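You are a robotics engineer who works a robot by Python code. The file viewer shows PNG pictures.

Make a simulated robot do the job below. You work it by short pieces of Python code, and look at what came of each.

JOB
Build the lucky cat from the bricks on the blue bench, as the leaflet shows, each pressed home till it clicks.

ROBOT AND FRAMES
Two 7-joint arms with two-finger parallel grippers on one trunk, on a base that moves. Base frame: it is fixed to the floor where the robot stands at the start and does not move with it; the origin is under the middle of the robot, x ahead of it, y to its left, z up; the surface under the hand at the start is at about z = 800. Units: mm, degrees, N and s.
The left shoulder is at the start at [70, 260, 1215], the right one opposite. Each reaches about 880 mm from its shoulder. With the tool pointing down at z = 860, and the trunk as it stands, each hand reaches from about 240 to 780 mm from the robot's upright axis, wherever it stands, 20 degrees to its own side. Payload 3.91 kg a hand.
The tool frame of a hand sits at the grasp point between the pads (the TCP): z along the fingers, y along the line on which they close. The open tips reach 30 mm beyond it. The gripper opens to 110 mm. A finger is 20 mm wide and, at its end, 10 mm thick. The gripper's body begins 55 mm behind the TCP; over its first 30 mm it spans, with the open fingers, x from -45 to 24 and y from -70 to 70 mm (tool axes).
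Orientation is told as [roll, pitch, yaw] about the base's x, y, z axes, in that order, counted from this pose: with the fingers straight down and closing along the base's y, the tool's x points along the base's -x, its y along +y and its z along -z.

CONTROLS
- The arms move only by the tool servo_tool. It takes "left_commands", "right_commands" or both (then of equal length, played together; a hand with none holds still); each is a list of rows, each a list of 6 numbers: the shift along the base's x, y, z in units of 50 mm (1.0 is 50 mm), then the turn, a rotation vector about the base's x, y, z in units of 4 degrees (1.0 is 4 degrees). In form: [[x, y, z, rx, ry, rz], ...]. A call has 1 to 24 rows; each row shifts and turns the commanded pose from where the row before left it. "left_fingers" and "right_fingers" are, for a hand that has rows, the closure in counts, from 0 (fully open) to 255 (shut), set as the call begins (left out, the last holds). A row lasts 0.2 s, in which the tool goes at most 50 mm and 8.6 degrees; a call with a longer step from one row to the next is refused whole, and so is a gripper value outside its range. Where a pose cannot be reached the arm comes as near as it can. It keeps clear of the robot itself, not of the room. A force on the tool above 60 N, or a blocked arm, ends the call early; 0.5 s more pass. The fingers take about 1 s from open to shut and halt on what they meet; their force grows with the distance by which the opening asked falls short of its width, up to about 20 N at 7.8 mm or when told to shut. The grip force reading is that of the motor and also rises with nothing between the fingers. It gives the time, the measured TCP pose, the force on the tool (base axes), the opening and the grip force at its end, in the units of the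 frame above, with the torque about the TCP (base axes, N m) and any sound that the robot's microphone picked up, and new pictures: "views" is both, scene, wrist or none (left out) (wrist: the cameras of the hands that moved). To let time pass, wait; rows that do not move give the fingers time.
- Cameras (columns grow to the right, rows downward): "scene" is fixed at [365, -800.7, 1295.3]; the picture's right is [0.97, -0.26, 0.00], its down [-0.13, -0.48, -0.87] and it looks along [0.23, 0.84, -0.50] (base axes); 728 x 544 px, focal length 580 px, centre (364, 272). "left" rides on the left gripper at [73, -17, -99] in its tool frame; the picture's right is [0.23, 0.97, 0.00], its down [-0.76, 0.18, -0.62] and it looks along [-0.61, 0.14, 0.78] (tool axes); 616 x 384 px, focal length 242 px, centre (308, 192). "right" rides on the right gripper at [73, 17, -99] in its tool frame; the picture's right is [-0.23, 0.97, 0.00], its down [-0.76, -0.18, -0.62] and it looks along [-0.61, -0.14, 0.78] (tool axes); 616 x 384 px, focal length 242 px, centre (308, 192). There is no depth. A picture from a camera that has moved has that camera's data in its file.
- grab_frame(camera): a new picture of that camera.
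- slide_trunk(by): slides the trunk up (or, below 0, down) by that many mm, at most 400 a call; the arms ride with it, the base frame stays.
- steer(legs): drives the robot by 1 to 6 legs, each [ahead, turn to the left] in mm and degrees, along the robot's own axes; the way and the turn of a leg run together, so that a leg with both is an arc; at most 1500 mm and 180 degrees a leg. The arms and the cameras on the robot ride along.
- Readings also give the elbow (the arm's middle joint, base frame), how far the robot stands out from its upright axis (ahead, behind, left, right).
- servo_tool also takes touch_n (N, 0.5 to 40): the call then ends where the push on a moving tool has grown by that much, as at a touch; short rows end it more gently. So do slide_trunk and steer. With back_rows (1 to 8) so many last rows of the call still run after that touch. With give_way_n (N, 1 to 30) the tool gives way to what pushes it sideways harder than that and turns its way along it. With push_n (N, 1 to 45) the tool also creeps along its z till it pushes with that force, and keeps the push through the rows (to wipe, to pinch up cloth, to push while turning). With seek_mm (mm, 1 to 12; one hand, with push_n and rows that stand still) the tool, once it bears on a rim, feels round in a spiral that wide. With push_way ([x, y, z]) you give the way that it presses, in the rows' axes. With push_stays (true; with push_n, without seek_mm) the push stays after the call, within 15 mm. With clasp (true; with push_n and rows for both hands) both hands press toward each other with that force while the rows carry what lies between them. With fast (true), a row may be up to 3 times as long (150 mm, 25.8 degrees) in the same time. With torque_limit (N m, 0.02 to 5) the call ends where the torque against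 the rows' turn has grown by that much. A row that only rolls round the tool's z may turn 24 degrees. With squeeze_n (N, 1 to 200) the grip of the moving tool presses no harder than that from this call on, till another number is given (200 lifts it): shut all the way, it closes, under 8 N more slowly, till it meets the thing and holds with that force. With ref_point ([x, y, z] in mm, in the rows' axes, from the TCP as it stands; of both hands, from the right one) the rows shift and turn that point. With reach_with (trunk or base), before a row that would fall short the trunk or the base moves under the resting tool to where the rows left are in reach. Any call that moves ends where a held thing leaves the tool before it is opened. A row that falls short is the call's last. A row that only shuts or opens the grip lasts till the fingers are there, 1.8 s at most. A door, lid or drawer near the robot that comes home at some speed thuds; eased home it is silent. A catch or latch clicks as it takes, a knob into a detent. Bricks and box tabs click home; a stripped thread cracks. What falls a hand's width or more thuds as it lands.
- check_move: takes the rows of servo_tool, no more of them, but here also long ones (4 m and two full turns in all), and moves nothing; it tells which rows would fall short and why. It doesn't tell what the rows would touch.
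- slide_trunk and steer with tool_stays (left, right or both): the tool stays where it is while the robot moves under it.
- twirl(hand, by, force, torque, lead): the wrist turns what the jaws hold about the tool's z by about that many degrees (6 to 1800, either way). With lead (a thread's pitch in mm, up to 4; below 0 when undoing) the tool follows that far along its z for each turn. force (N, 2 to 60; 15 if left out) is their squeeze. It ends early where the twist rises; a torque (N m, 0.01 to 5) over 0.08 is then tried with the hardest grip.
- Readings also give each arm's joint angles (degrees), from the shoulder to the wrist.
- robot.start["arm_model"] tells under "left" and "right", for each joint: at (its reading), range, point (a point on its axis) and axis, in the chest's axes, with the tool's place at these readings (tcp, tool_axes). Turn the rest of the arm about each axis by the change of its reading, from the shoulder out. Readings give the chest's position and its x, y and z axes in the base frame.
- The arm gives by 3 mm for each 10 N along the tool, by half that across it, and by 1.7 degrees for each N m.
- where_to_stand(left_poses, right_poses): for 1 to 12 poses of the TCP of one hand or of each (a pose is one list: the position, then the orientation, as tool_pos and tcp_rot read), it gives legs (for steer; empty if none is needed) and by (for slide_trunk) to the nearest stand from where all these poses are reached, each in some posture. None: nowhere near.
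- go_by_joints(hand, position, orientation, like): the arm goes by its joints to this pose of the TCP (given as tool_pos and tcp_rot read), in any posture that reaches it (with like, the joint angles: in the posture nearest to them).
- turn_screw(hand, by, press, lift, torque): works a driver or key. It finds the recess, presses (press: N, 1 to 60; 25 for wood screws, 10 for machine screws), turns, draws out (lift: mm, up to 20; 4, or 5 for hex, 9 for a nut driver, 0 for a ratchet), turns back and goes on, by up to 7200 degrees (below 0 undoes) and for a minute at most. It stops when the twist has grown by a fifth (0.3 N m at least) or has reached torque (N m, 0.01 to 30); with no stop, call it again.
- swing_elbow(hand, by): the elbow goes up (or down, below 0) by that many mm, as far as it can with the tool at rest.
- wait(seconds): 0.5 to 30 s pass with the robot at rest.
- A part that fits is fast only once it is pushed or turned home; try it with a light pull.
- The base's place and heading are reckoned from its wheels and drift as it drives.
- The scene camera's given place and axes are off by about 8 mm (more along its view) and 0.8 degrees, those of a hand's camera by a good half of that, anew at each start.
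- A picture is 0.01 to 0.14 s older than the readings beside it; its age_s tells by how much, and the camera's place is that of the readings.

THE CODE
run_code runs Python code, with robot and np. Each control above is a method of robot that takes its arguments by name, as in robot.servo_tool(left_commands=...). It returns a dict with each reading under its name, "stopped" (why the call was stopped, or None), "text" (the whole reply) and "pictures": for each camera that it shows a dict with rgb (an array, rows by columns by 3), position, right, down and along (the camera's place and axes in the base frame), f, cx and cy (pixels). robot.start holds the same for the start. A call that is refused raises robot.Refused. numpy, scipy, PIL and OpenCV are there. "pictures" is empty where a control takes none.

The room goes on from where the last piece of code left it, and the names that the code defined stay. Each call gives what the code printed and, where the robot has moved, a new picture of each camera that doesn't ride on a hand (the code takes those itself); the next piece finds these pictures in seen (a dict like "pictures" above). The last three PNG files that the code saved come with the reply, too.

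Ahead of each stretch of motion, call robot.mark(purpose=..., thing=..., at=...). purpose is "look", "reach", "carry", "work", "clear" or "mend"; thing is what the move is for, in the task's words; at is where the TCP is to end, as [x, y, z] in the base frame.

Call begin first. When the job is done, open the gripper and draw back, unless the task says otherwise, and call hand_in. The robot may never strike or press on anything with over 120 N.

Request:
begin()

```text
The code runs in /workdir/runs/start0.
time_s: 0.0
left_tool_pos: [592.4, 222.0, 1049.1]
left_tcp_rot: [0.0, 0.0, -0.1]
left_ft_force: [-0.4, -0.3, -0.2]
left_moment: [0.01, 0.0, -0.02]
left_gripper_width: 110.1
left_gripper_force: 0.1
left_joint angles: [109.4, 22.9, -107.1, 81.1, -83.6, 19.0, 146.5]
left_elbow: [411.9, 381.8, 1325.2]
right_tool_pos: [540.1, -344.1, 1103.1]
right_tcp_rot: [0.0, -0.1, 0.0]
right_ft_force: [-0.8, -0.5, -0.3]
right_moment: [-0.04, 0.0, -0.03]
right_gripper_width: 109.9
right_gripper_force: 0.1
right_joint angles: [123.3, 38.9, -116.8, 94.3, -83.6, 24.9, 140.7]
right_elbow: [337.4, -475.4, 1371.5]
trunk travel left (down, up): [-725.0, 215.0]
robot x, y, heading: [-2.1, -1.2, -0.3]
stands out: [646.0, 284.0, 459.0, 558.0]
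chest position: [0.6, 0.7, 1215.1]
chest axes: [[1.0, 0.0, -0.0002], [0.0, 1.0, 0.0001], [0.0002, -0.0001, 1.0]]
at 0 s; pictures: scene
```

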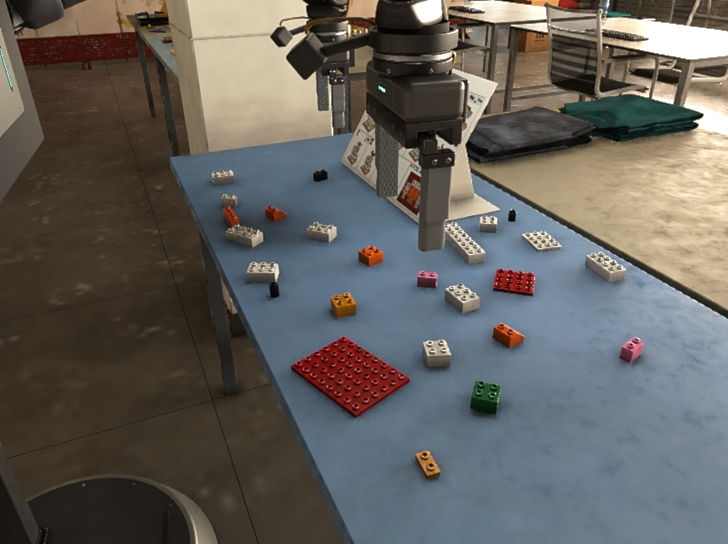

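```python
from PIL import Image
import json
def save(p,name,s=1):
    im=Image.fromarray(p['rgb'])
    if s!=1: im=im.resize((int(im.width*s),int(im.height*s)),Image.LANCZOS)
    im.save(name)
P={}
for c in ['scene','left','right']:
    r=robot.grab_frame(camera=c)
    P[c]=r['pictures'][c]
    save(P[c],c+'.png',2)
    print({k:v for k,v in P[c].items() if k!='rgb'})
print(robot.start.keys())
print(robot.start['arm_model'])
print(r['text'])
```

```text
{'position': array([ 365. , -800.7, 1295.3]), 'right': array([ 0.9654, -0.2608,  0.    ]), 'down': array([-0.1301, -0.4817, -0.8666]), 'along': array([ 0.226 ,  0.8366, -0.499 ]), 'f': 580.3, 'cx': 364.0, 'cy': 272.0, 'age_s': 0.022}
{'position': array([ 521.6,  205.2, 1146.4]), 'right': array([-0.2264,  0.974 ,  0.001 ]), 'down': array([0.7613, 0.1763, 0.624 ]), 'along': array([ 0.6076,  0.1421, -0.7814]), 'f': 242.0, 'cx': 308.0, 'cy': 192.0, 'age_s': 0.024}
{'position': array([ 467.7, -326.4, 1202.1]), 'right': array([2.267e-01, 9.739e-01, 1.000e-04]), 'down': array([ 0.7616, -0.1774,  0.6233]), 'along': array([ 0.6071, -0.1412, -0.782 ]), 'f': 242.0, 'cx': 308.0, 'cy': 192.0, 'age_s': 0.025}
dict_keys(['stopped', 'text', 'time_s', 'left_tool_pos', 'left_tcp_rot', 'left_ft_force', 'left_moment', 'left_gripper_width', 'left_gripper_force', 'left_joint angles', 'left_elbow', 'right_tool_pos', 'right_tcp_rot', 'right_ft_force', 'right_moment', 'right_gripper_width', 'right_gripper_force', 'right_joint angles', 'right_elbow', 'trunk travel left (down, up)', 'robot x, y, heading', 'stands out', 'chest position', 'chest axes', 'pictures', 'arm_model'])
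{'left': {'at': [109.37, 22.93, -107.11, 81.06, -83.65, 19.04, 146.52], 'range': [[-66.0, 170.0], [-23.0, 147.0], [-147.0, 147.0], [2.0, 144.0], [-84.0, 84.0], [-115.0, 115.0], [-172.0, 172.0]], 'point': [[69.8, 187.9, 0.1], [69.8, 260.2, 0.1], [168.4, 304.4, 34.8], [412.4, 380.3, 111.0], [571.1, 208.7, 96.8], [592.2, 222.7, 23.5], [592.1, 222.7, -31.5]], 'axis': [[0.0, -1.0, 0.0001], [-0.3319, 0.0001, 0.9433], [-0.8688, -0.3895, -0.3057], [0.2091, 0.271, -0.9396], [-0.7885, -0.5216, -0.3259], [-0.5517, 0.8341, 0.0], [0.0003, 0.0002, 1.0]], 'slides': [False, False, False, False, False, False, False], 'tcp': [592.1, 222.7, -166.5], 'tool_axes': [[-1.0, 0.0, 0.0003], [0.0, 1.0, -0.0002], [-0.0003, -0.0002, -1.0]]}, 'right': {'at': [123.32, 38.93, -116.8, 94.28, -83.65, 24.9, 140.68], 'range': [[-66.0, 170.0], [-23.0, 147.0], [-147.0, 147.0], [2.0, 144.0], [-84.0, 84.0], [-115.0, 115.0], [-172.0, 172.0]], 'point': [[69.8, -187.7, 0.1], [69.8, -260.1, 0.1], [143.5, -331.4, 48.6], [337.9, -476.3, 159.7], [514.2, -322.6, 149.5], [539.4, -343.3, 79.2], [539.5, -343.3, 24.2]], 'axis': [[0.0, -1.0, 0.0001], [0.5495, 0.0, -0.8355], [0.6499, -0.6284, 0.4275], [-0.2538, 0.3508, 0.9014], [0.7016, -0.5748, 0.4212], [0.6337, 0.7736, 0.0002], [0.0002, 0.0, -1.0]], 'slides': [False, False, False, False, False, False, False], 'tcp': [539.5, -343.3, -110.8], 'tool_axes': [[-1.0, 0.0, -0.0002], [0.0, 1.0, 0.0], [0.0002, 0.0, -1.0]]}}
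taken
at 0 s; pictures: scene.png, left.png, right.png
```

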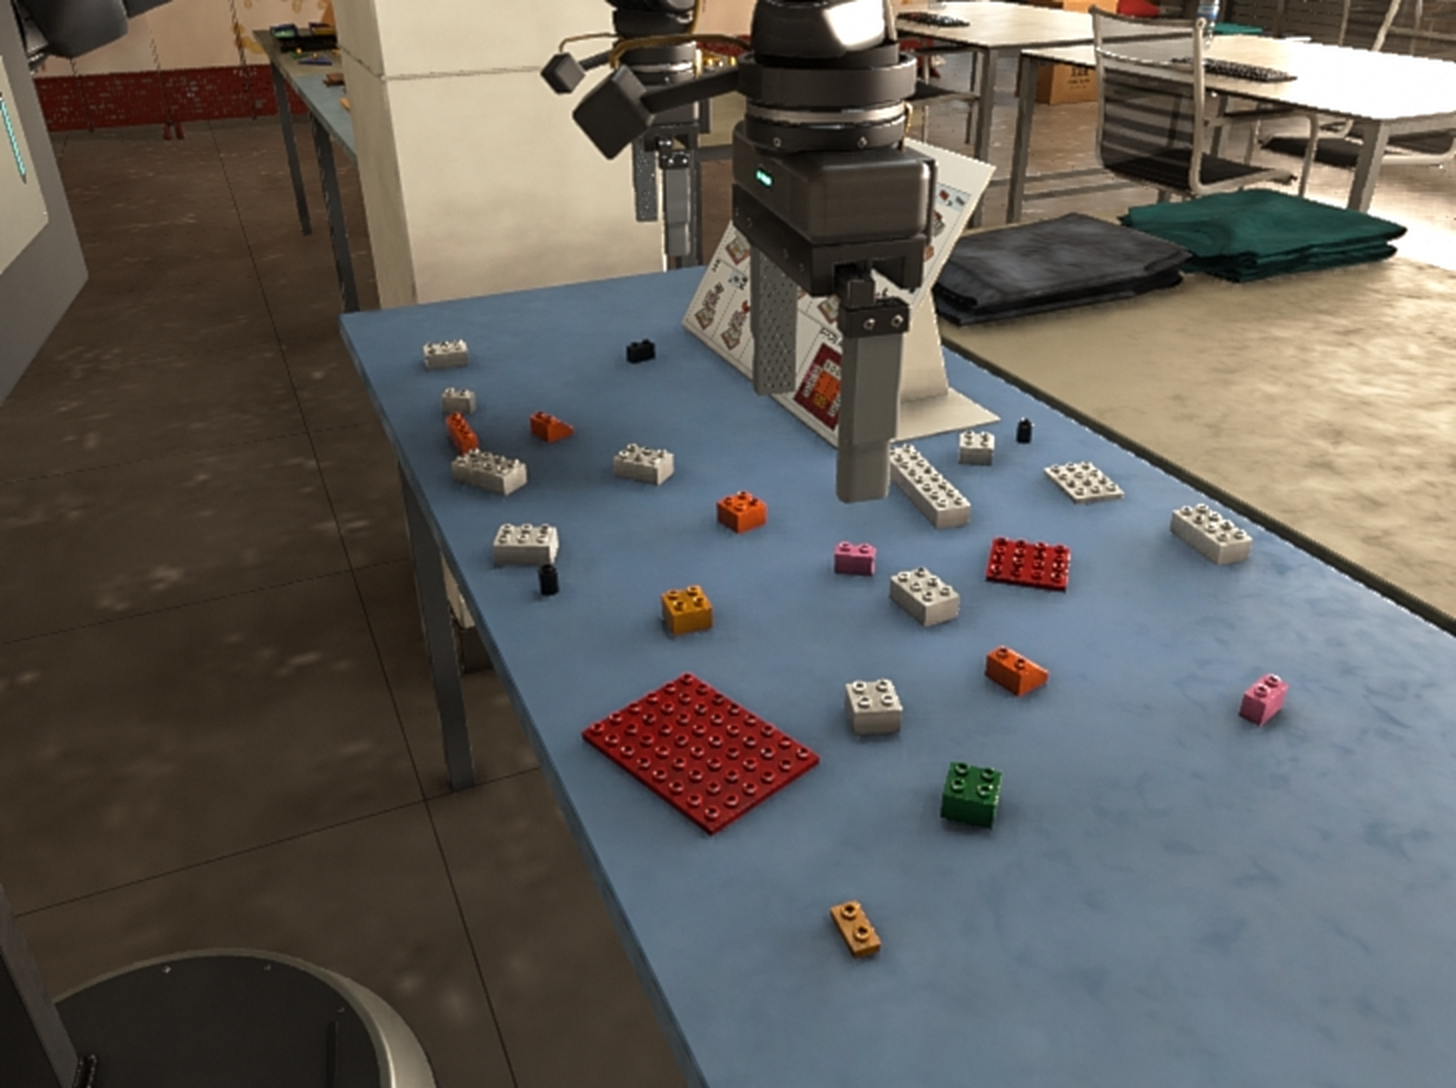

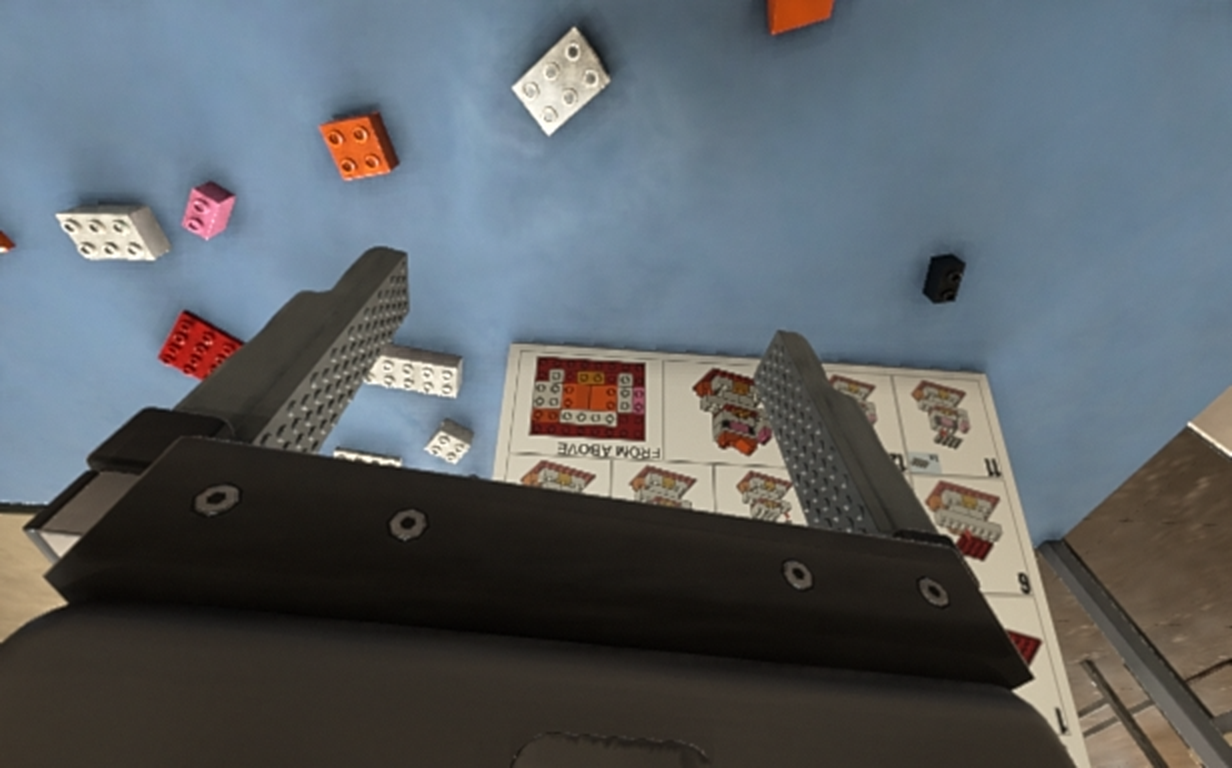

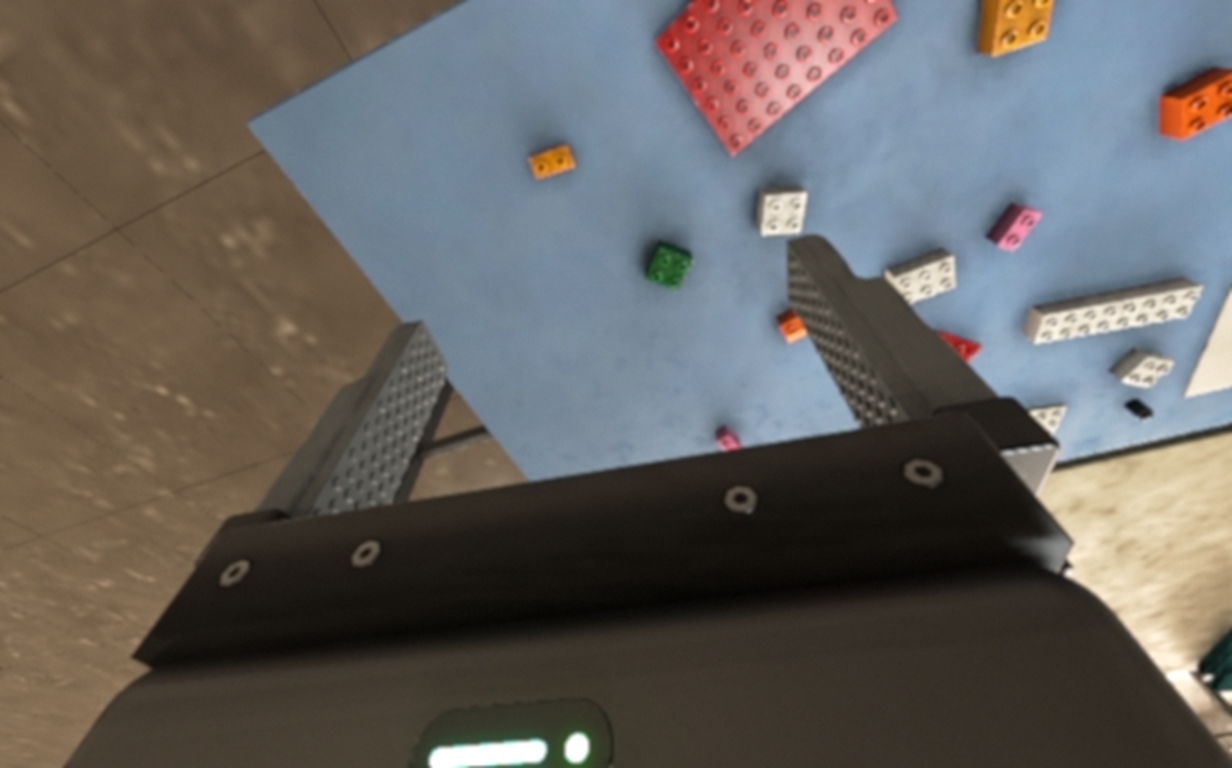

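```python
from scipy.spatial.transform import Rotation as Rot
import cv2
np.set_printoptions(precision=2,suppress=True,linewidth=150)
def ray(p,u,v):
    d=p['along']+p['right']*(u-p['cx'])/p['f']+p['down']*(v-p['cy'])/p['f']
    return d/np.linalg.norm(d)
def onz(p,u,v,z):
    d=ray(p,u,v); t=(z-p['position'][2])/d[2]; return p['position']+t*d
def proj(p,X):
    X=np.asarray(X,float); d=X-p['position']
    z=d@p['along']
    return np.stack([p['cx']+p['f']*(d@p['right'])/z, p['cy']+p['f']*(d@p['down'])/z],-1)
def tri(obs):
    A=np.zeros((3,3));b=np.zeros(3)
    for p,u,v in obs:
        d=ray(p,u,v);M=np.eye(3)-np.outer(d,d);A+=M;b+=M@p['position']
    X=np.linalg.solve(A,b)
    return X,[np.round(proj(p,X)-[u,v],1) for p,u,v in obs]
S,L,R=P['scene'],P['left'],P['right']
print('leaflet bl',tri([(S,683/2,323/2),(L,987/2,373/2)]))
print('leaflet br',tri([(S,836/2,446/2),(L,511/2,344/2)]))
print('orange',tri([(S,742/2,503/2),(L,354/2,149/2)]))
print('pink',tri([(S,855/2,548/2),(L,203/2,214/2),(R,1018/2,229/2)]))
print('green',tri([(S,973/2,779/2),(R,669/2,265/2)]))
print('plate',tri([(S,818/2,757/2),(R,734/2,155/2)]))
print('plate',tri([(S,712/2,828/2),(R,657/2,42/2)]))
for n,(u,v) in dict(leaf_bl=(683,323),leaf_br=(836,446),p1=(583,735),p2=(686,673),p3=(818,758),p4=(712,829)).items(): print(n,onz(S,u/2,v/2,800))
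def crop(p,box,name,s=4):
    im=Image.fromarray(p['rgb']).crop(box); im=im.resize((im.width*s,im.height*s),Image.BICUBIC); im.save(name)
crop(S,(190,140,520,330),'a.png',4)
crop(S,(330,180,680,500),'b.png',4)
im=Image.fromarray(L['rgb']).rotate(180).crop((60,0,400,230)); im.resize((im.width*4,im.height*4),Image.BICUBIC).save('c.png')
```

```text
leaflet bl (array([687.41, 577.02, 808.83]), [array([ 3.5, -1.8]), array([ 2.5, -5.4])])
leaflet br (array([745.9 , 172.65, 814.94]), [array([ 4., -3.]), array([ 1.2, -5.9])])
orange (array([620.42,  65.92, 820.73]), [array([ 4.7, -1.9]), array([ 1. , -7.8])])
pink (array([685.86, -38.16, 819.42]), [array([4.4, 0. ]), array([-0.7, -7. ]), array([3.3, 1.1])])
green (array([ 647.17, -322.71,  824.06]), [array([ 0.2, -0.1]), array([-0. , -0.2])])
plate (array([ 574.63, -259.88,  806.87]), [array([ 2.9, -0.8]), array([ 0.1, -2.8])])
plate (array([ 492.86, -304.18,  806.1 ]), [array([ 2.9, -0.3]), array([ 0. , -3.2])])
leaf_bl [681.39 591.01 800.  ]
leaf_br [745.14 191.48 800.  ]
p1 [ 429.83 -190.92  800.  ]
p2 [ 511.93 -141.35  800.  ]
p3 [ 573.16 -253.7   800.  ]
p4 [ 490.77 -298.37  800.  ]
at 0 s; pictures: a.png, b.png, c.png
```

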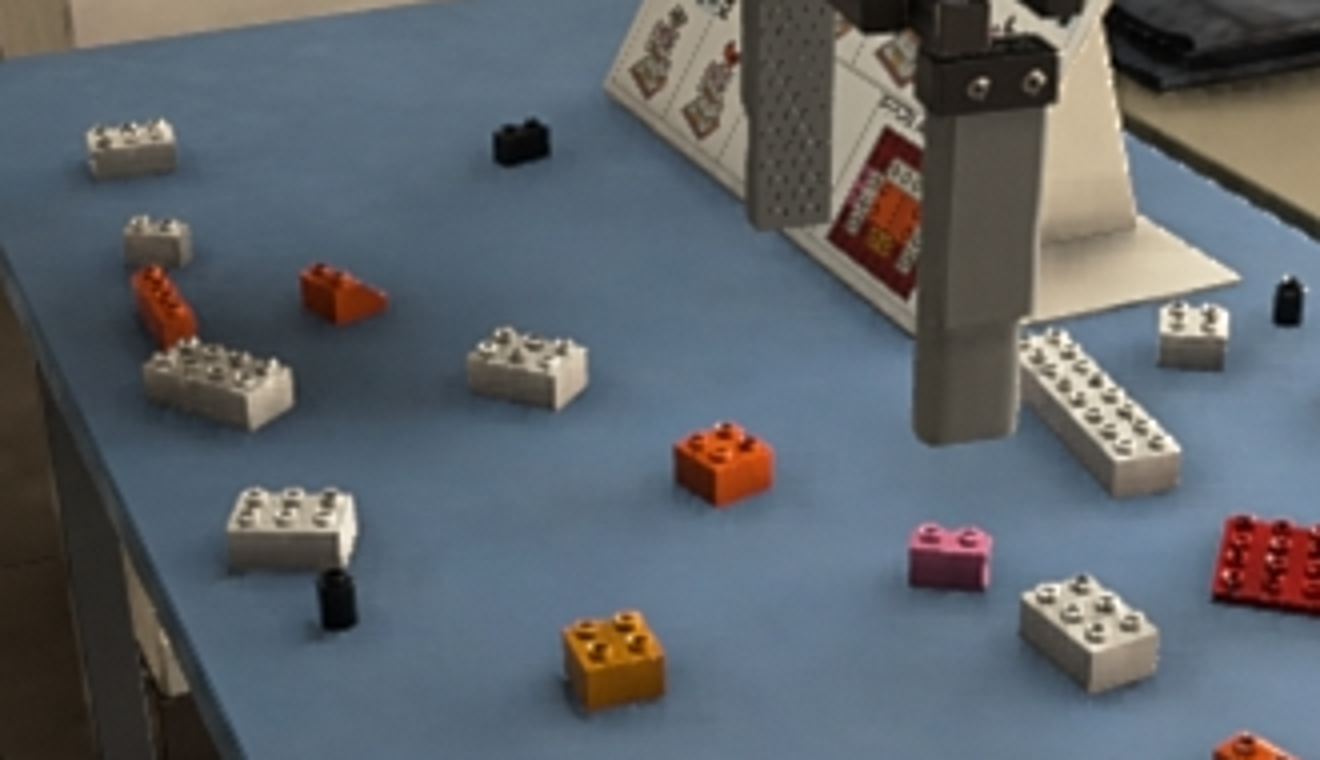

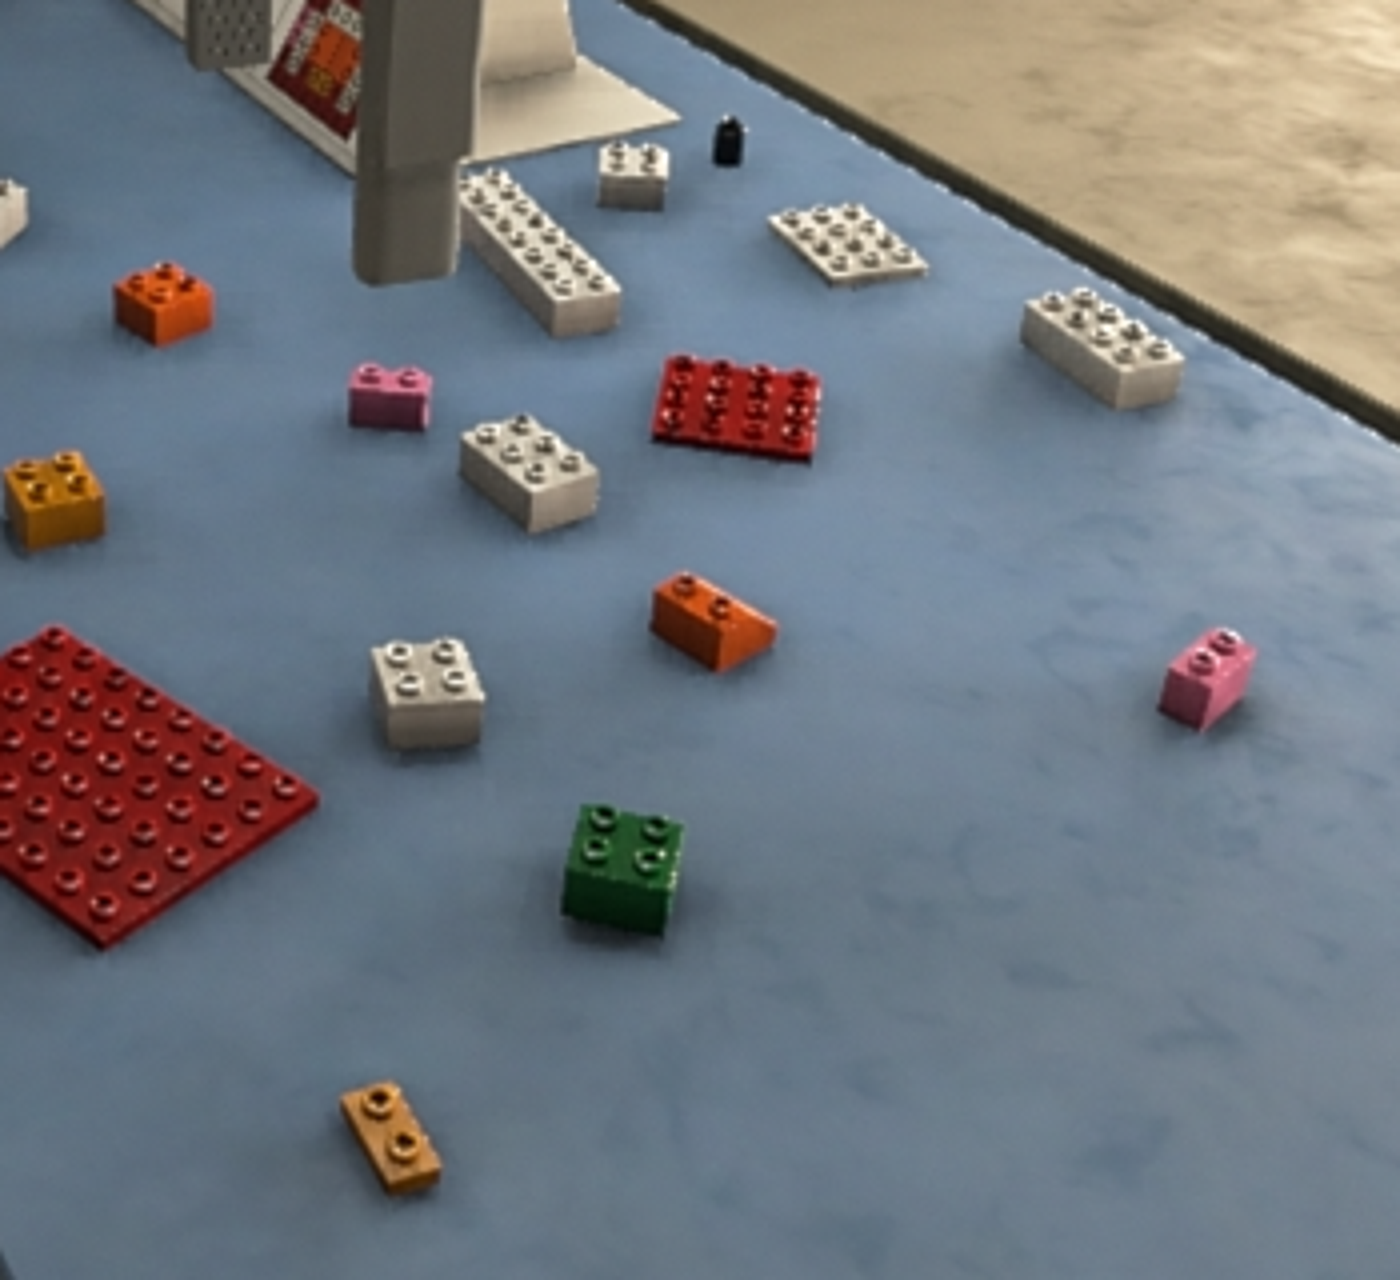

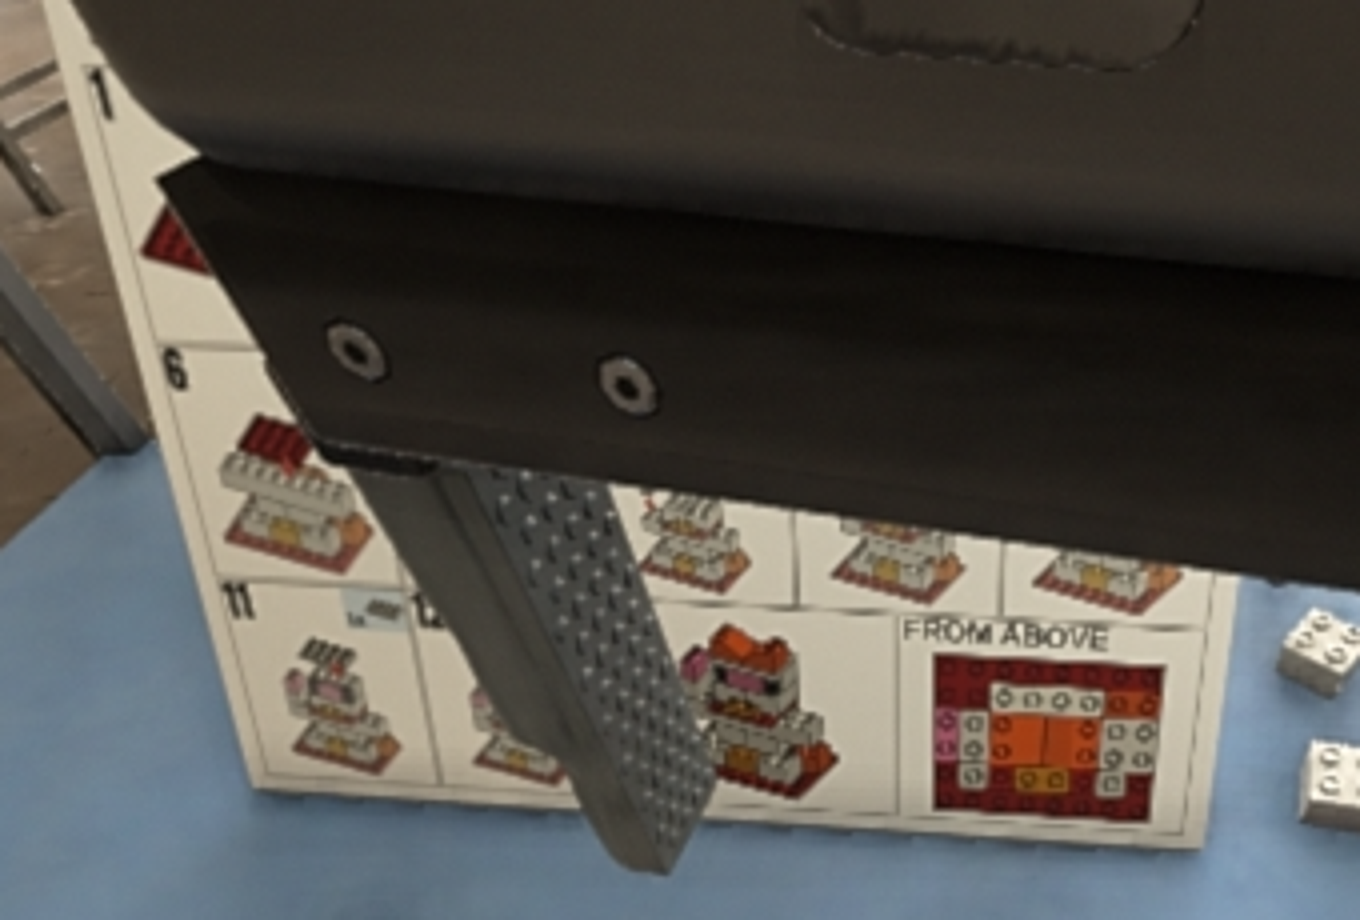

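```python
R0=np.diag([-1.,1,-1])
def Rof(rpy): return Rot.from_euler('xyz',rpy,degrees=True).as_matrix()@R0
def rpyof(Rm): return Rot.from_matrix(Rm@R0).as_euler('xyz',degrees=True)
ST={k:v for k,v in robot.start.items()}
def upd(r):
    for k,v in r.items():
        if k!='pictures': ST[k]=v
    return r
def pose(h): return np.array(ST[h+'_tool_pos'],float),Rof(ST[h+'_tcp_rot'])
# camera mounts in tool frame (from given data)
MNT={}
for h in ['left','right']:
    p,Rm=pose(h); c=P[h]
    MNT[h]=(Rm.T@(c['position']-p), Rm.T@np.stack([c['right'],c['down'],c['along']],1))
    print(h,MNT[h])
def camat(h,p,Rm):
    t,A=MNT[h]; B=Rm@A
    return dict(position=p+Rm@t,right=B[:,0],down=B[:,1],along=B[:,2],f=242.,cx=308.,cy=192.)
bl=np.array([687.,582,805]); br=np.array([746.,180,805]); e=(bl-br)/np.linalg.norm(bl-br); n=np.array([e[1],-e[0],0])
d=ray(S,993/2,165/2); t=((br-S['position'])@e)/(d@e); tr=S['position']+t*d
print('top right',tr,(tr-br)@n,np.linalg.norm(tr-br))
up=(tr-br)/np.linalg.norm(tr-br); nrm=np.cross(up,e); print(up,nrm)
tl=tr+(bl-br)
print(proj(L,np.array([bl,br,tr,tl])))
```

```text
left (array([ 70.77, -16.92, -97.3 ]), array([[ 0.23, -0.76, -0.61],
       [ 0.97,  0.18,  0.14],
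       [-0.  , -0.62,  0.78]]))
right (array([ 72.23,  17.7 , -99.13]), array([[-0.23, -0.76, -0.61],
       [ 0.97, -0.18, -0.14],
       [ 0.  , -0.62,  0.78]]))
top right [ 889.16  201.01 1063.72] 144.6945733043874 296.4336525305029
[0.48 0.07 0.87] [-0.86 -0.13  0.49]
[[497.33 180.1 ]
 [262.15 163.75]
 [234.41 383.6 ]
 [556.99 390.74]]
at 0 s; pictures: none, as the robot has not moved
```

```python
from scipy.spatial.transform import Slerp
def rows_for(p0,Ra,wps,step=45.,ang=8.0,blend=40.,nmin=1):
    """wps: list of (pos,R). rounded polyline -> rows"""
    ps=[np.array(p0,float)]+[np.array(w[0],float) for w in wps]
    Rs=[Ra]+[w[1] for w in wps]
    # dense samples
    D=[];Q=[];Q0=Rot.from_matrix(Ra)
    for i in range(len(ps)-1):
        rv=(Rot.from_matrix(Rs[i+1]@Rs[i].T)).as_rotvec()
        c=max(np.linalg.norm(ps[i+1]-ps[i])/step,np.degrees(np.linalg.norm(rv))/ang,1e-3)
        m=max(1,int(np.ceil(c*20)))
        for k in range(m):
            D.append(ps[i]+(ps[i+1]-ps[i])*k/m); Q.append(Rot.from_rotvec(rv*k/m).as_matrix()@Rs[i])
    D.append(ps[-1]);Q.append(Rs[-1]); D=np.array(D)
    N=max(nmin,int(np.ceil((len(D)-1)/20)))
    tt=np.linspace(0,len(D)-1,N+1)
    sl=Slerp(np.arange(len(D)),Rot.from_matrix(np.array(Q)))
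    PP=np.stack([np.interp(tt,np.arange(len(D)),D[:,k]) for k in range(3)],1); QQ=sl(tt)
    rows=[]
    for k in range(N):
        rv=np.degrees((QQ[k+1]*QQ[k].inv()).as_rotvec())
        rows.append(list((PP[k+1]-PP[k])/50)+list(rv/4))
    return [[float(x) for x in r] for r in rows]
def cnt(w): return int(np.clip(round(255*(1-w/110.)),0,255))
def show(r,h):
    print(' t',r['time_s'],'stop',r['stopped'],h,'pos',r[h+'_tool_pos'],'rot',r[h+'_tcp_rot'],'F',r[h+'_ft_force'],'M',r[h+'_moment'],'w',r[h+'_gripper_width'],'gf',r[h+'_gripper_force'])
def go(h,wps,fingers=None,step=45.,ang=8.,nmin=1,quiet=False,**kw):
    p,Rm=pose(h); rows=rows_for(p,Rm,wps,step,ang,nmin=nmin)
    while rows:
        a={h+'_commands':rows[:24]}; rows=rows[24:]
        if fingers is not None: a[h+'_fingers']=fingers
        r=upd(robot.servo_tool(**a,**kw))
        if r['stopped']: break
    if not quiet: show(r,h)
    return r
def chk(h,wps):
    p,Rm=pose(h); rows=rows_for(p,Rm,wps,step=150,ang=25)
    print(robot.check_move(**{h+'_commands':rows})['text'])
def snap(c,n=4):
    ps=[robot.grab_frame(camera=c)['pictures'][c] for i in range(n)]
    q=dict(ps[-1]); q['rgb']=np.round(np.mean([x['rgb'].astype(float) for x in ps],0)).astype(np.uint8)
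    if c!='scene': q['tool']=pose(c)
    return q
mid=(bl+br)/2
def leafpose(s,lat,d):
    B=np.stack([e,up,-nrm],1)  # right,down,along
    t,A=MNT['left']; Rm=Rot.from_matrix(B@A.T).as_matrix()
    return mid+s*up+lat*e+d*nrm-Rm@t,Rm
print(np.linalg.det(np.stack([e,up,-nrm],1)))
for s in (325,240,155):
    p,Rm=leafpose(s,0,195); print(p,rpyof(Rm))
chk('left',[leafpose(325,0,195),leafpose(240,0,195),leafpose(155,0,195)])
```

```text
1.0000000000000002
[ 808.04  394.67 1121.2 ] [  5.25 -21.57  -5.85]
[ 766.99  388.65 1047.01] [  5.25 -21.57  -5.85]
[725.94 382.62 972.82] [  5.25 -21.57  -5.85]
every row is in reach
at 0 s; pictures: scene
```

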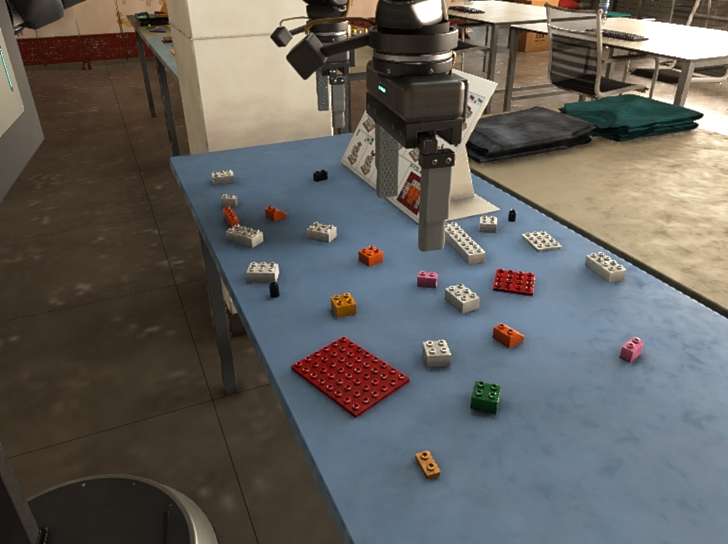

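```python
w=leafpose(320,0,200)
robot.mark(purpose='look',thing='leaflet',at=[float(x) for x in w[0]])
go('left',[w],step=40)
LF=[snap('left',8)]
def savr(p,name,box=None,s=3):
    im=Image.fromarray(p['rgb']).rotate(180)
    if box: im=im.crop(box)
    im.resize((int(im.width*s),int(im.height*s)),Image.BICUBIC).save(name)
savr(LF[0],'a.png',None,2.5)
```

```text
t 1.9 stop None left pos [771.7, 370.6, 1110.3] rot [4.0, -18.6, -4.7] F [-0.2, -0.2, 0.8] M [0.01, -0.01, -0.01] w 110.1 gf 0.0
at 2 s; pictures: scene, a.png
```

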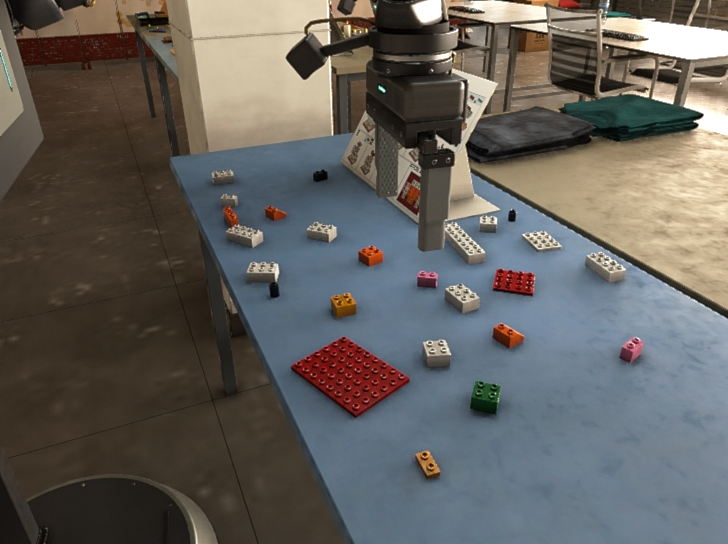

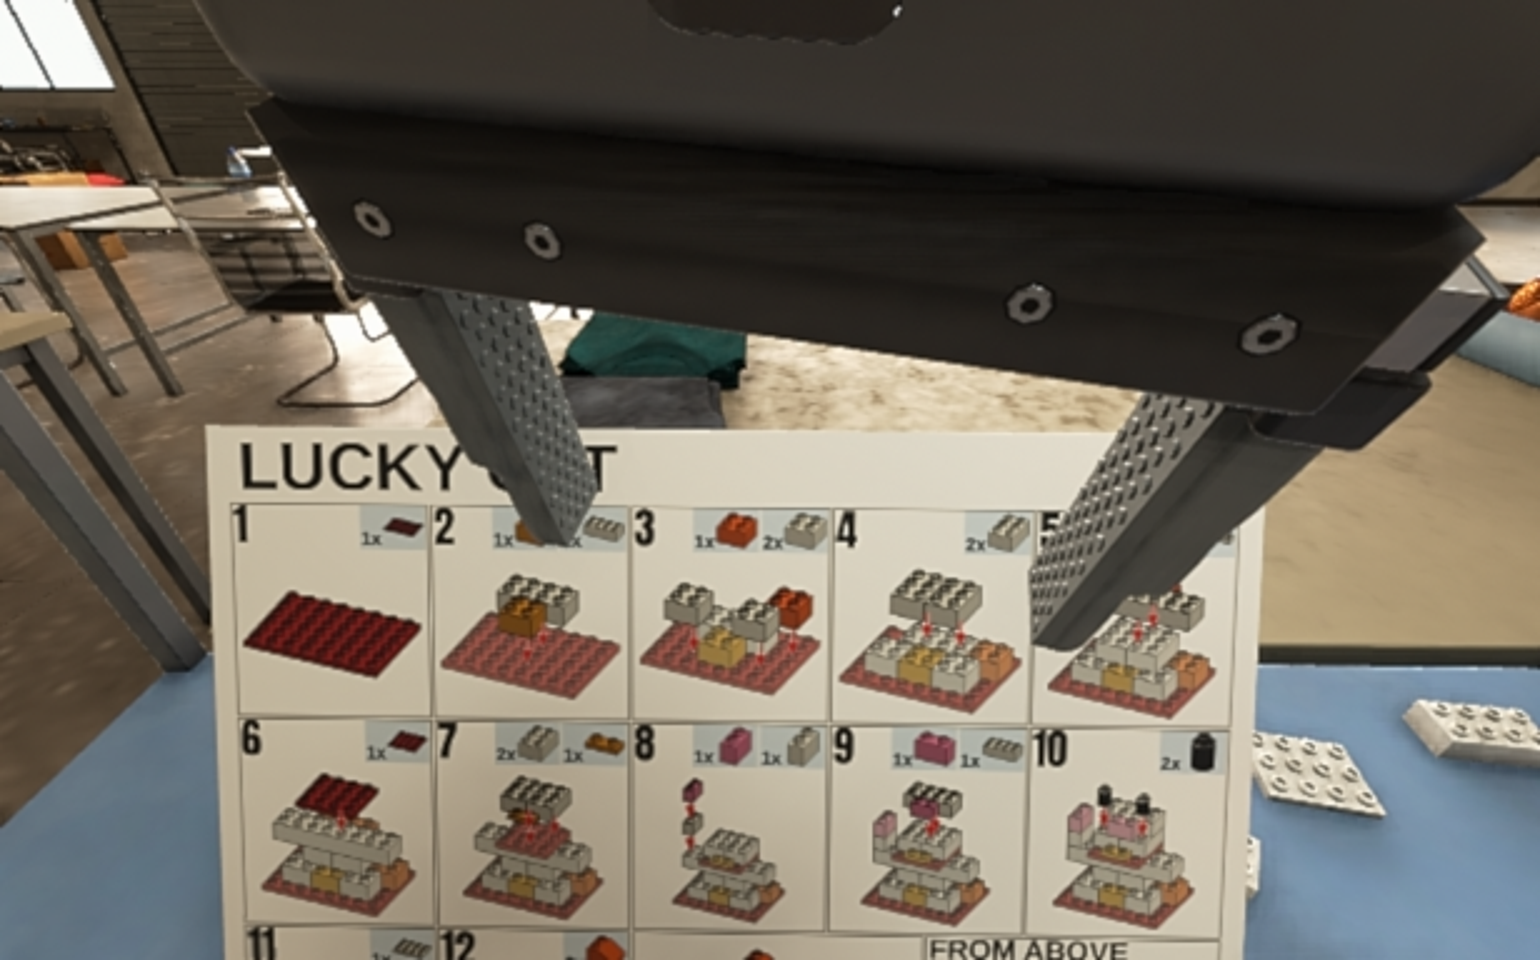

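```python
print(ST['text']); print(w[0]); print(LF[0]['position'], camat('left',*pose('left'))['position'], camat('left',*w)['position'])
savr(LF[0],'a.png',(85,195,345,295),6)
savr(LF[0],'b.png',(250,195,510,295),6)
savr(LF[0],'c.png',(85,280,345,384),6)
```

```text
time_s: 1.9
left_tool_pos: [771.7, 370.6, 1110.3]
left_tcp_rot: [4.0, -18.6, -4.7]
left_ft_force: [-0.2, -0.2, 0.8]
left_moment: [0.01, -0.01, -0.01]
left_gripper_width: 110.1
left_gripper_force: 0.0
left_joint angles: [108.4, 9.8, -146.9, 24.3, -59.0, 47.4, 114.4]
left_elbow: [435.1, 305.6, 1310.8]
left hand out of reach, approached as far as the arm can: row 7 (row 7: joint 3 at its end (1 is at the shoulder); short by 41.0 mm and 3.0 degrees)
right_tool_pos: [540.0, -344.2, 1103.1]
right_tcp_rot: [0.0, -0.1, 0.0]
right_ft_force: [0.5, -0.2, 0.1]
right_moment: [-0.03, -0.04, 0.0]
right_gripper_width: 109.9
right_gripper_force: 0.1
right_joint angles: [123.3, 38.9, -116.8, 94.2, -83.6, 24.9, 140.6]
right_elbow: [337.4, -475.4, 1371.5]
left joints allow a turn about the tool's z of: [290.0, -60.0]
trunk travel left (down, up): [-725.0, 215.0]
robot x, y, heading: [-2.1, -1.2, -0.3]
stands out: [796.0, 284.0, 440.0, 558.0]
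chest position: [0.2, 0.6, 1215.3]
chest axes: [[1.0, 0.0, 0.0002], [0.0, 1.0, 0.0001], [-0.0002, -0.0001, 1.0]]
[ 801.31  393.68 1119.27]
[ 670.7  354.4 1177.5] [ 672.43  355.01 1178.6 ] [ 698.34  378.33 1181.91]
at 2 s; pictures: a.png, b.png, c.png
```

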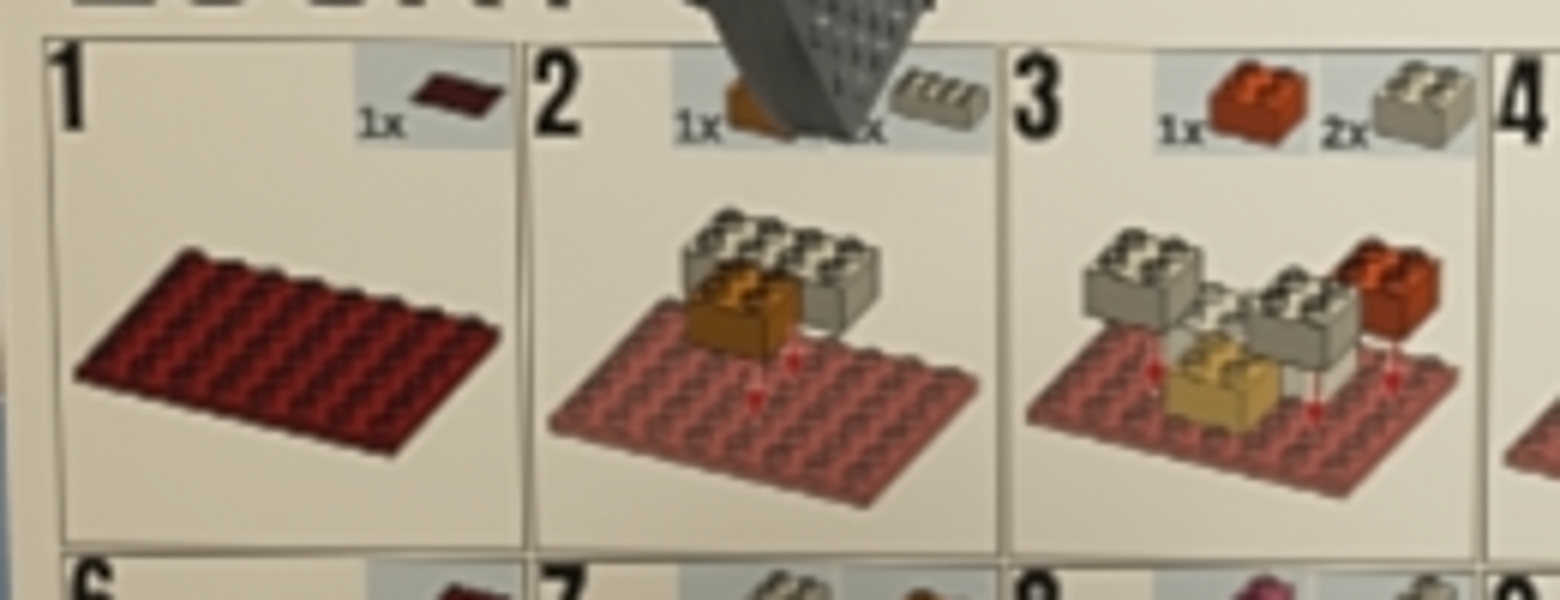

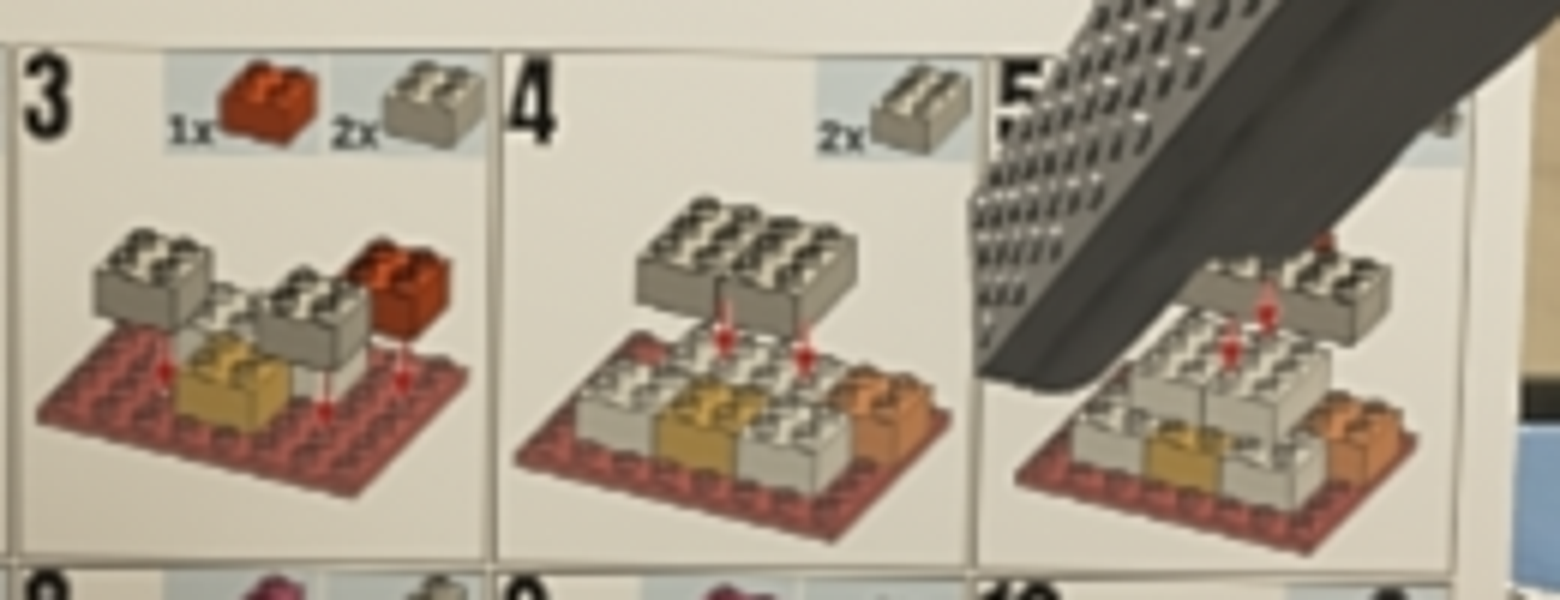

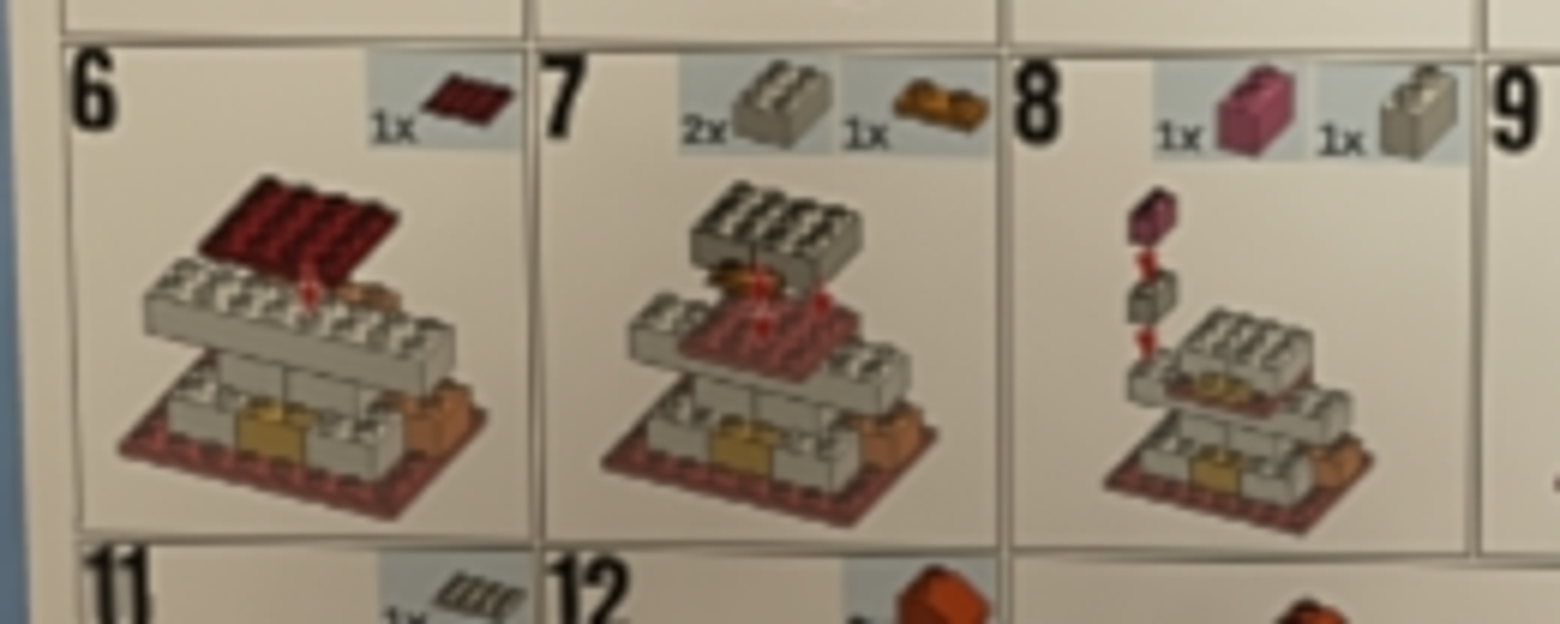

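```python
def un(u,v,s): return 616-u/s,384-v/s
def unc(u,v): return 616-(60+u/4),384-v/4
A=LF[0]
pts=[]
for (a,b) in [((237,715),(157,343)),((247,927),(215,578)),((435,930),(410,590)),((925,937),(898,617)),((1023,936),(1002,620))]:
    X,e_=tri([(A,*un(*a,2.5)),(L,*unc(*b))]); print(X,e_,(X-mid)@nrm,(X-mid)@up,(X-mid)@e)
def onplane(p,u,v):
    d=ray(p,u,v); t=((mid-p['position'])@nrm)/(d@nrm); X=p['position']+t*d; return np.array([(X-mid)@e,(X-mid)@up])
for a in [(207,426),(1265,510),(1033,515),(1033,722),(1228,722)]: print(a,onplane(A,*un(*a,2.5)))
print(tri([(A,*un(1268,433,2.5)),(S,993/2,165/2)]))
def chk(h,wps,step=45,ang=8):
    p,Rm=pose(h); rows=rows_for(p,Rm,wps,step=step,ang=ang)
    if len(rows)>24: rows=rows_for(p,Rm,wps,step=step*len(rows)/22,ang=ang*len(rows)/22)
    t=robot.check_move(**{h+'_commands':rows})['text'];print(t);return t
w2=leafpose(250,-90,195); w3=leafpose(150,0,195); print(w2[0],w3[0])
chk('left',[w2,w3])
savr(LF[0],'a.png',(300,280,510,384),7)
```

```text
[792.01 590.59 962.77] [array([-1.2,  0.3]), array([0.8, 0. ])] -14.757613433558575 189.0180213472169 196.40142728948777
[746.89 580.6  888.67] [array([0., 0.]), array([0., 0.])] -10.697065822429291 101.84739506607339 193.0748114605619
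[760.41 504.83 885.18] [array([-1.9,  1.1]), array([ 1.2, -0.3])] -14.47321467712839 99.96617519226281 116.14196327919734
[789.13 305.88 886.27] [array([-0.3,  0.3]), array([ 0.2, -0.1])] -13.527861894041438 100.67814602609499 -84.86627621757489
[796.06 265.79 886.55] [array([-0.5,  0.5]), array([ 0.3, -0.2])] -14.294946414275726 101.4284046275421 -125.54117031799944
(207, 426) [191.55 305.72]
(1265, 510) [-202.29  279.85]
(1033, 515) [-116.48  276.77]
(1033, 722) [-119.46  197.87]
(1228, 722) [-193.11  199.07]
(array([ 892.69,  203.05, 1068.58]), [array([ 1.2, -6.3]), array([ 1.5, -3. ])])
[ 784.89  300.31 1055.74] [723.52 382.27 968.46]
every row is in reach
at 2 s; pictures: scene, a.png
```

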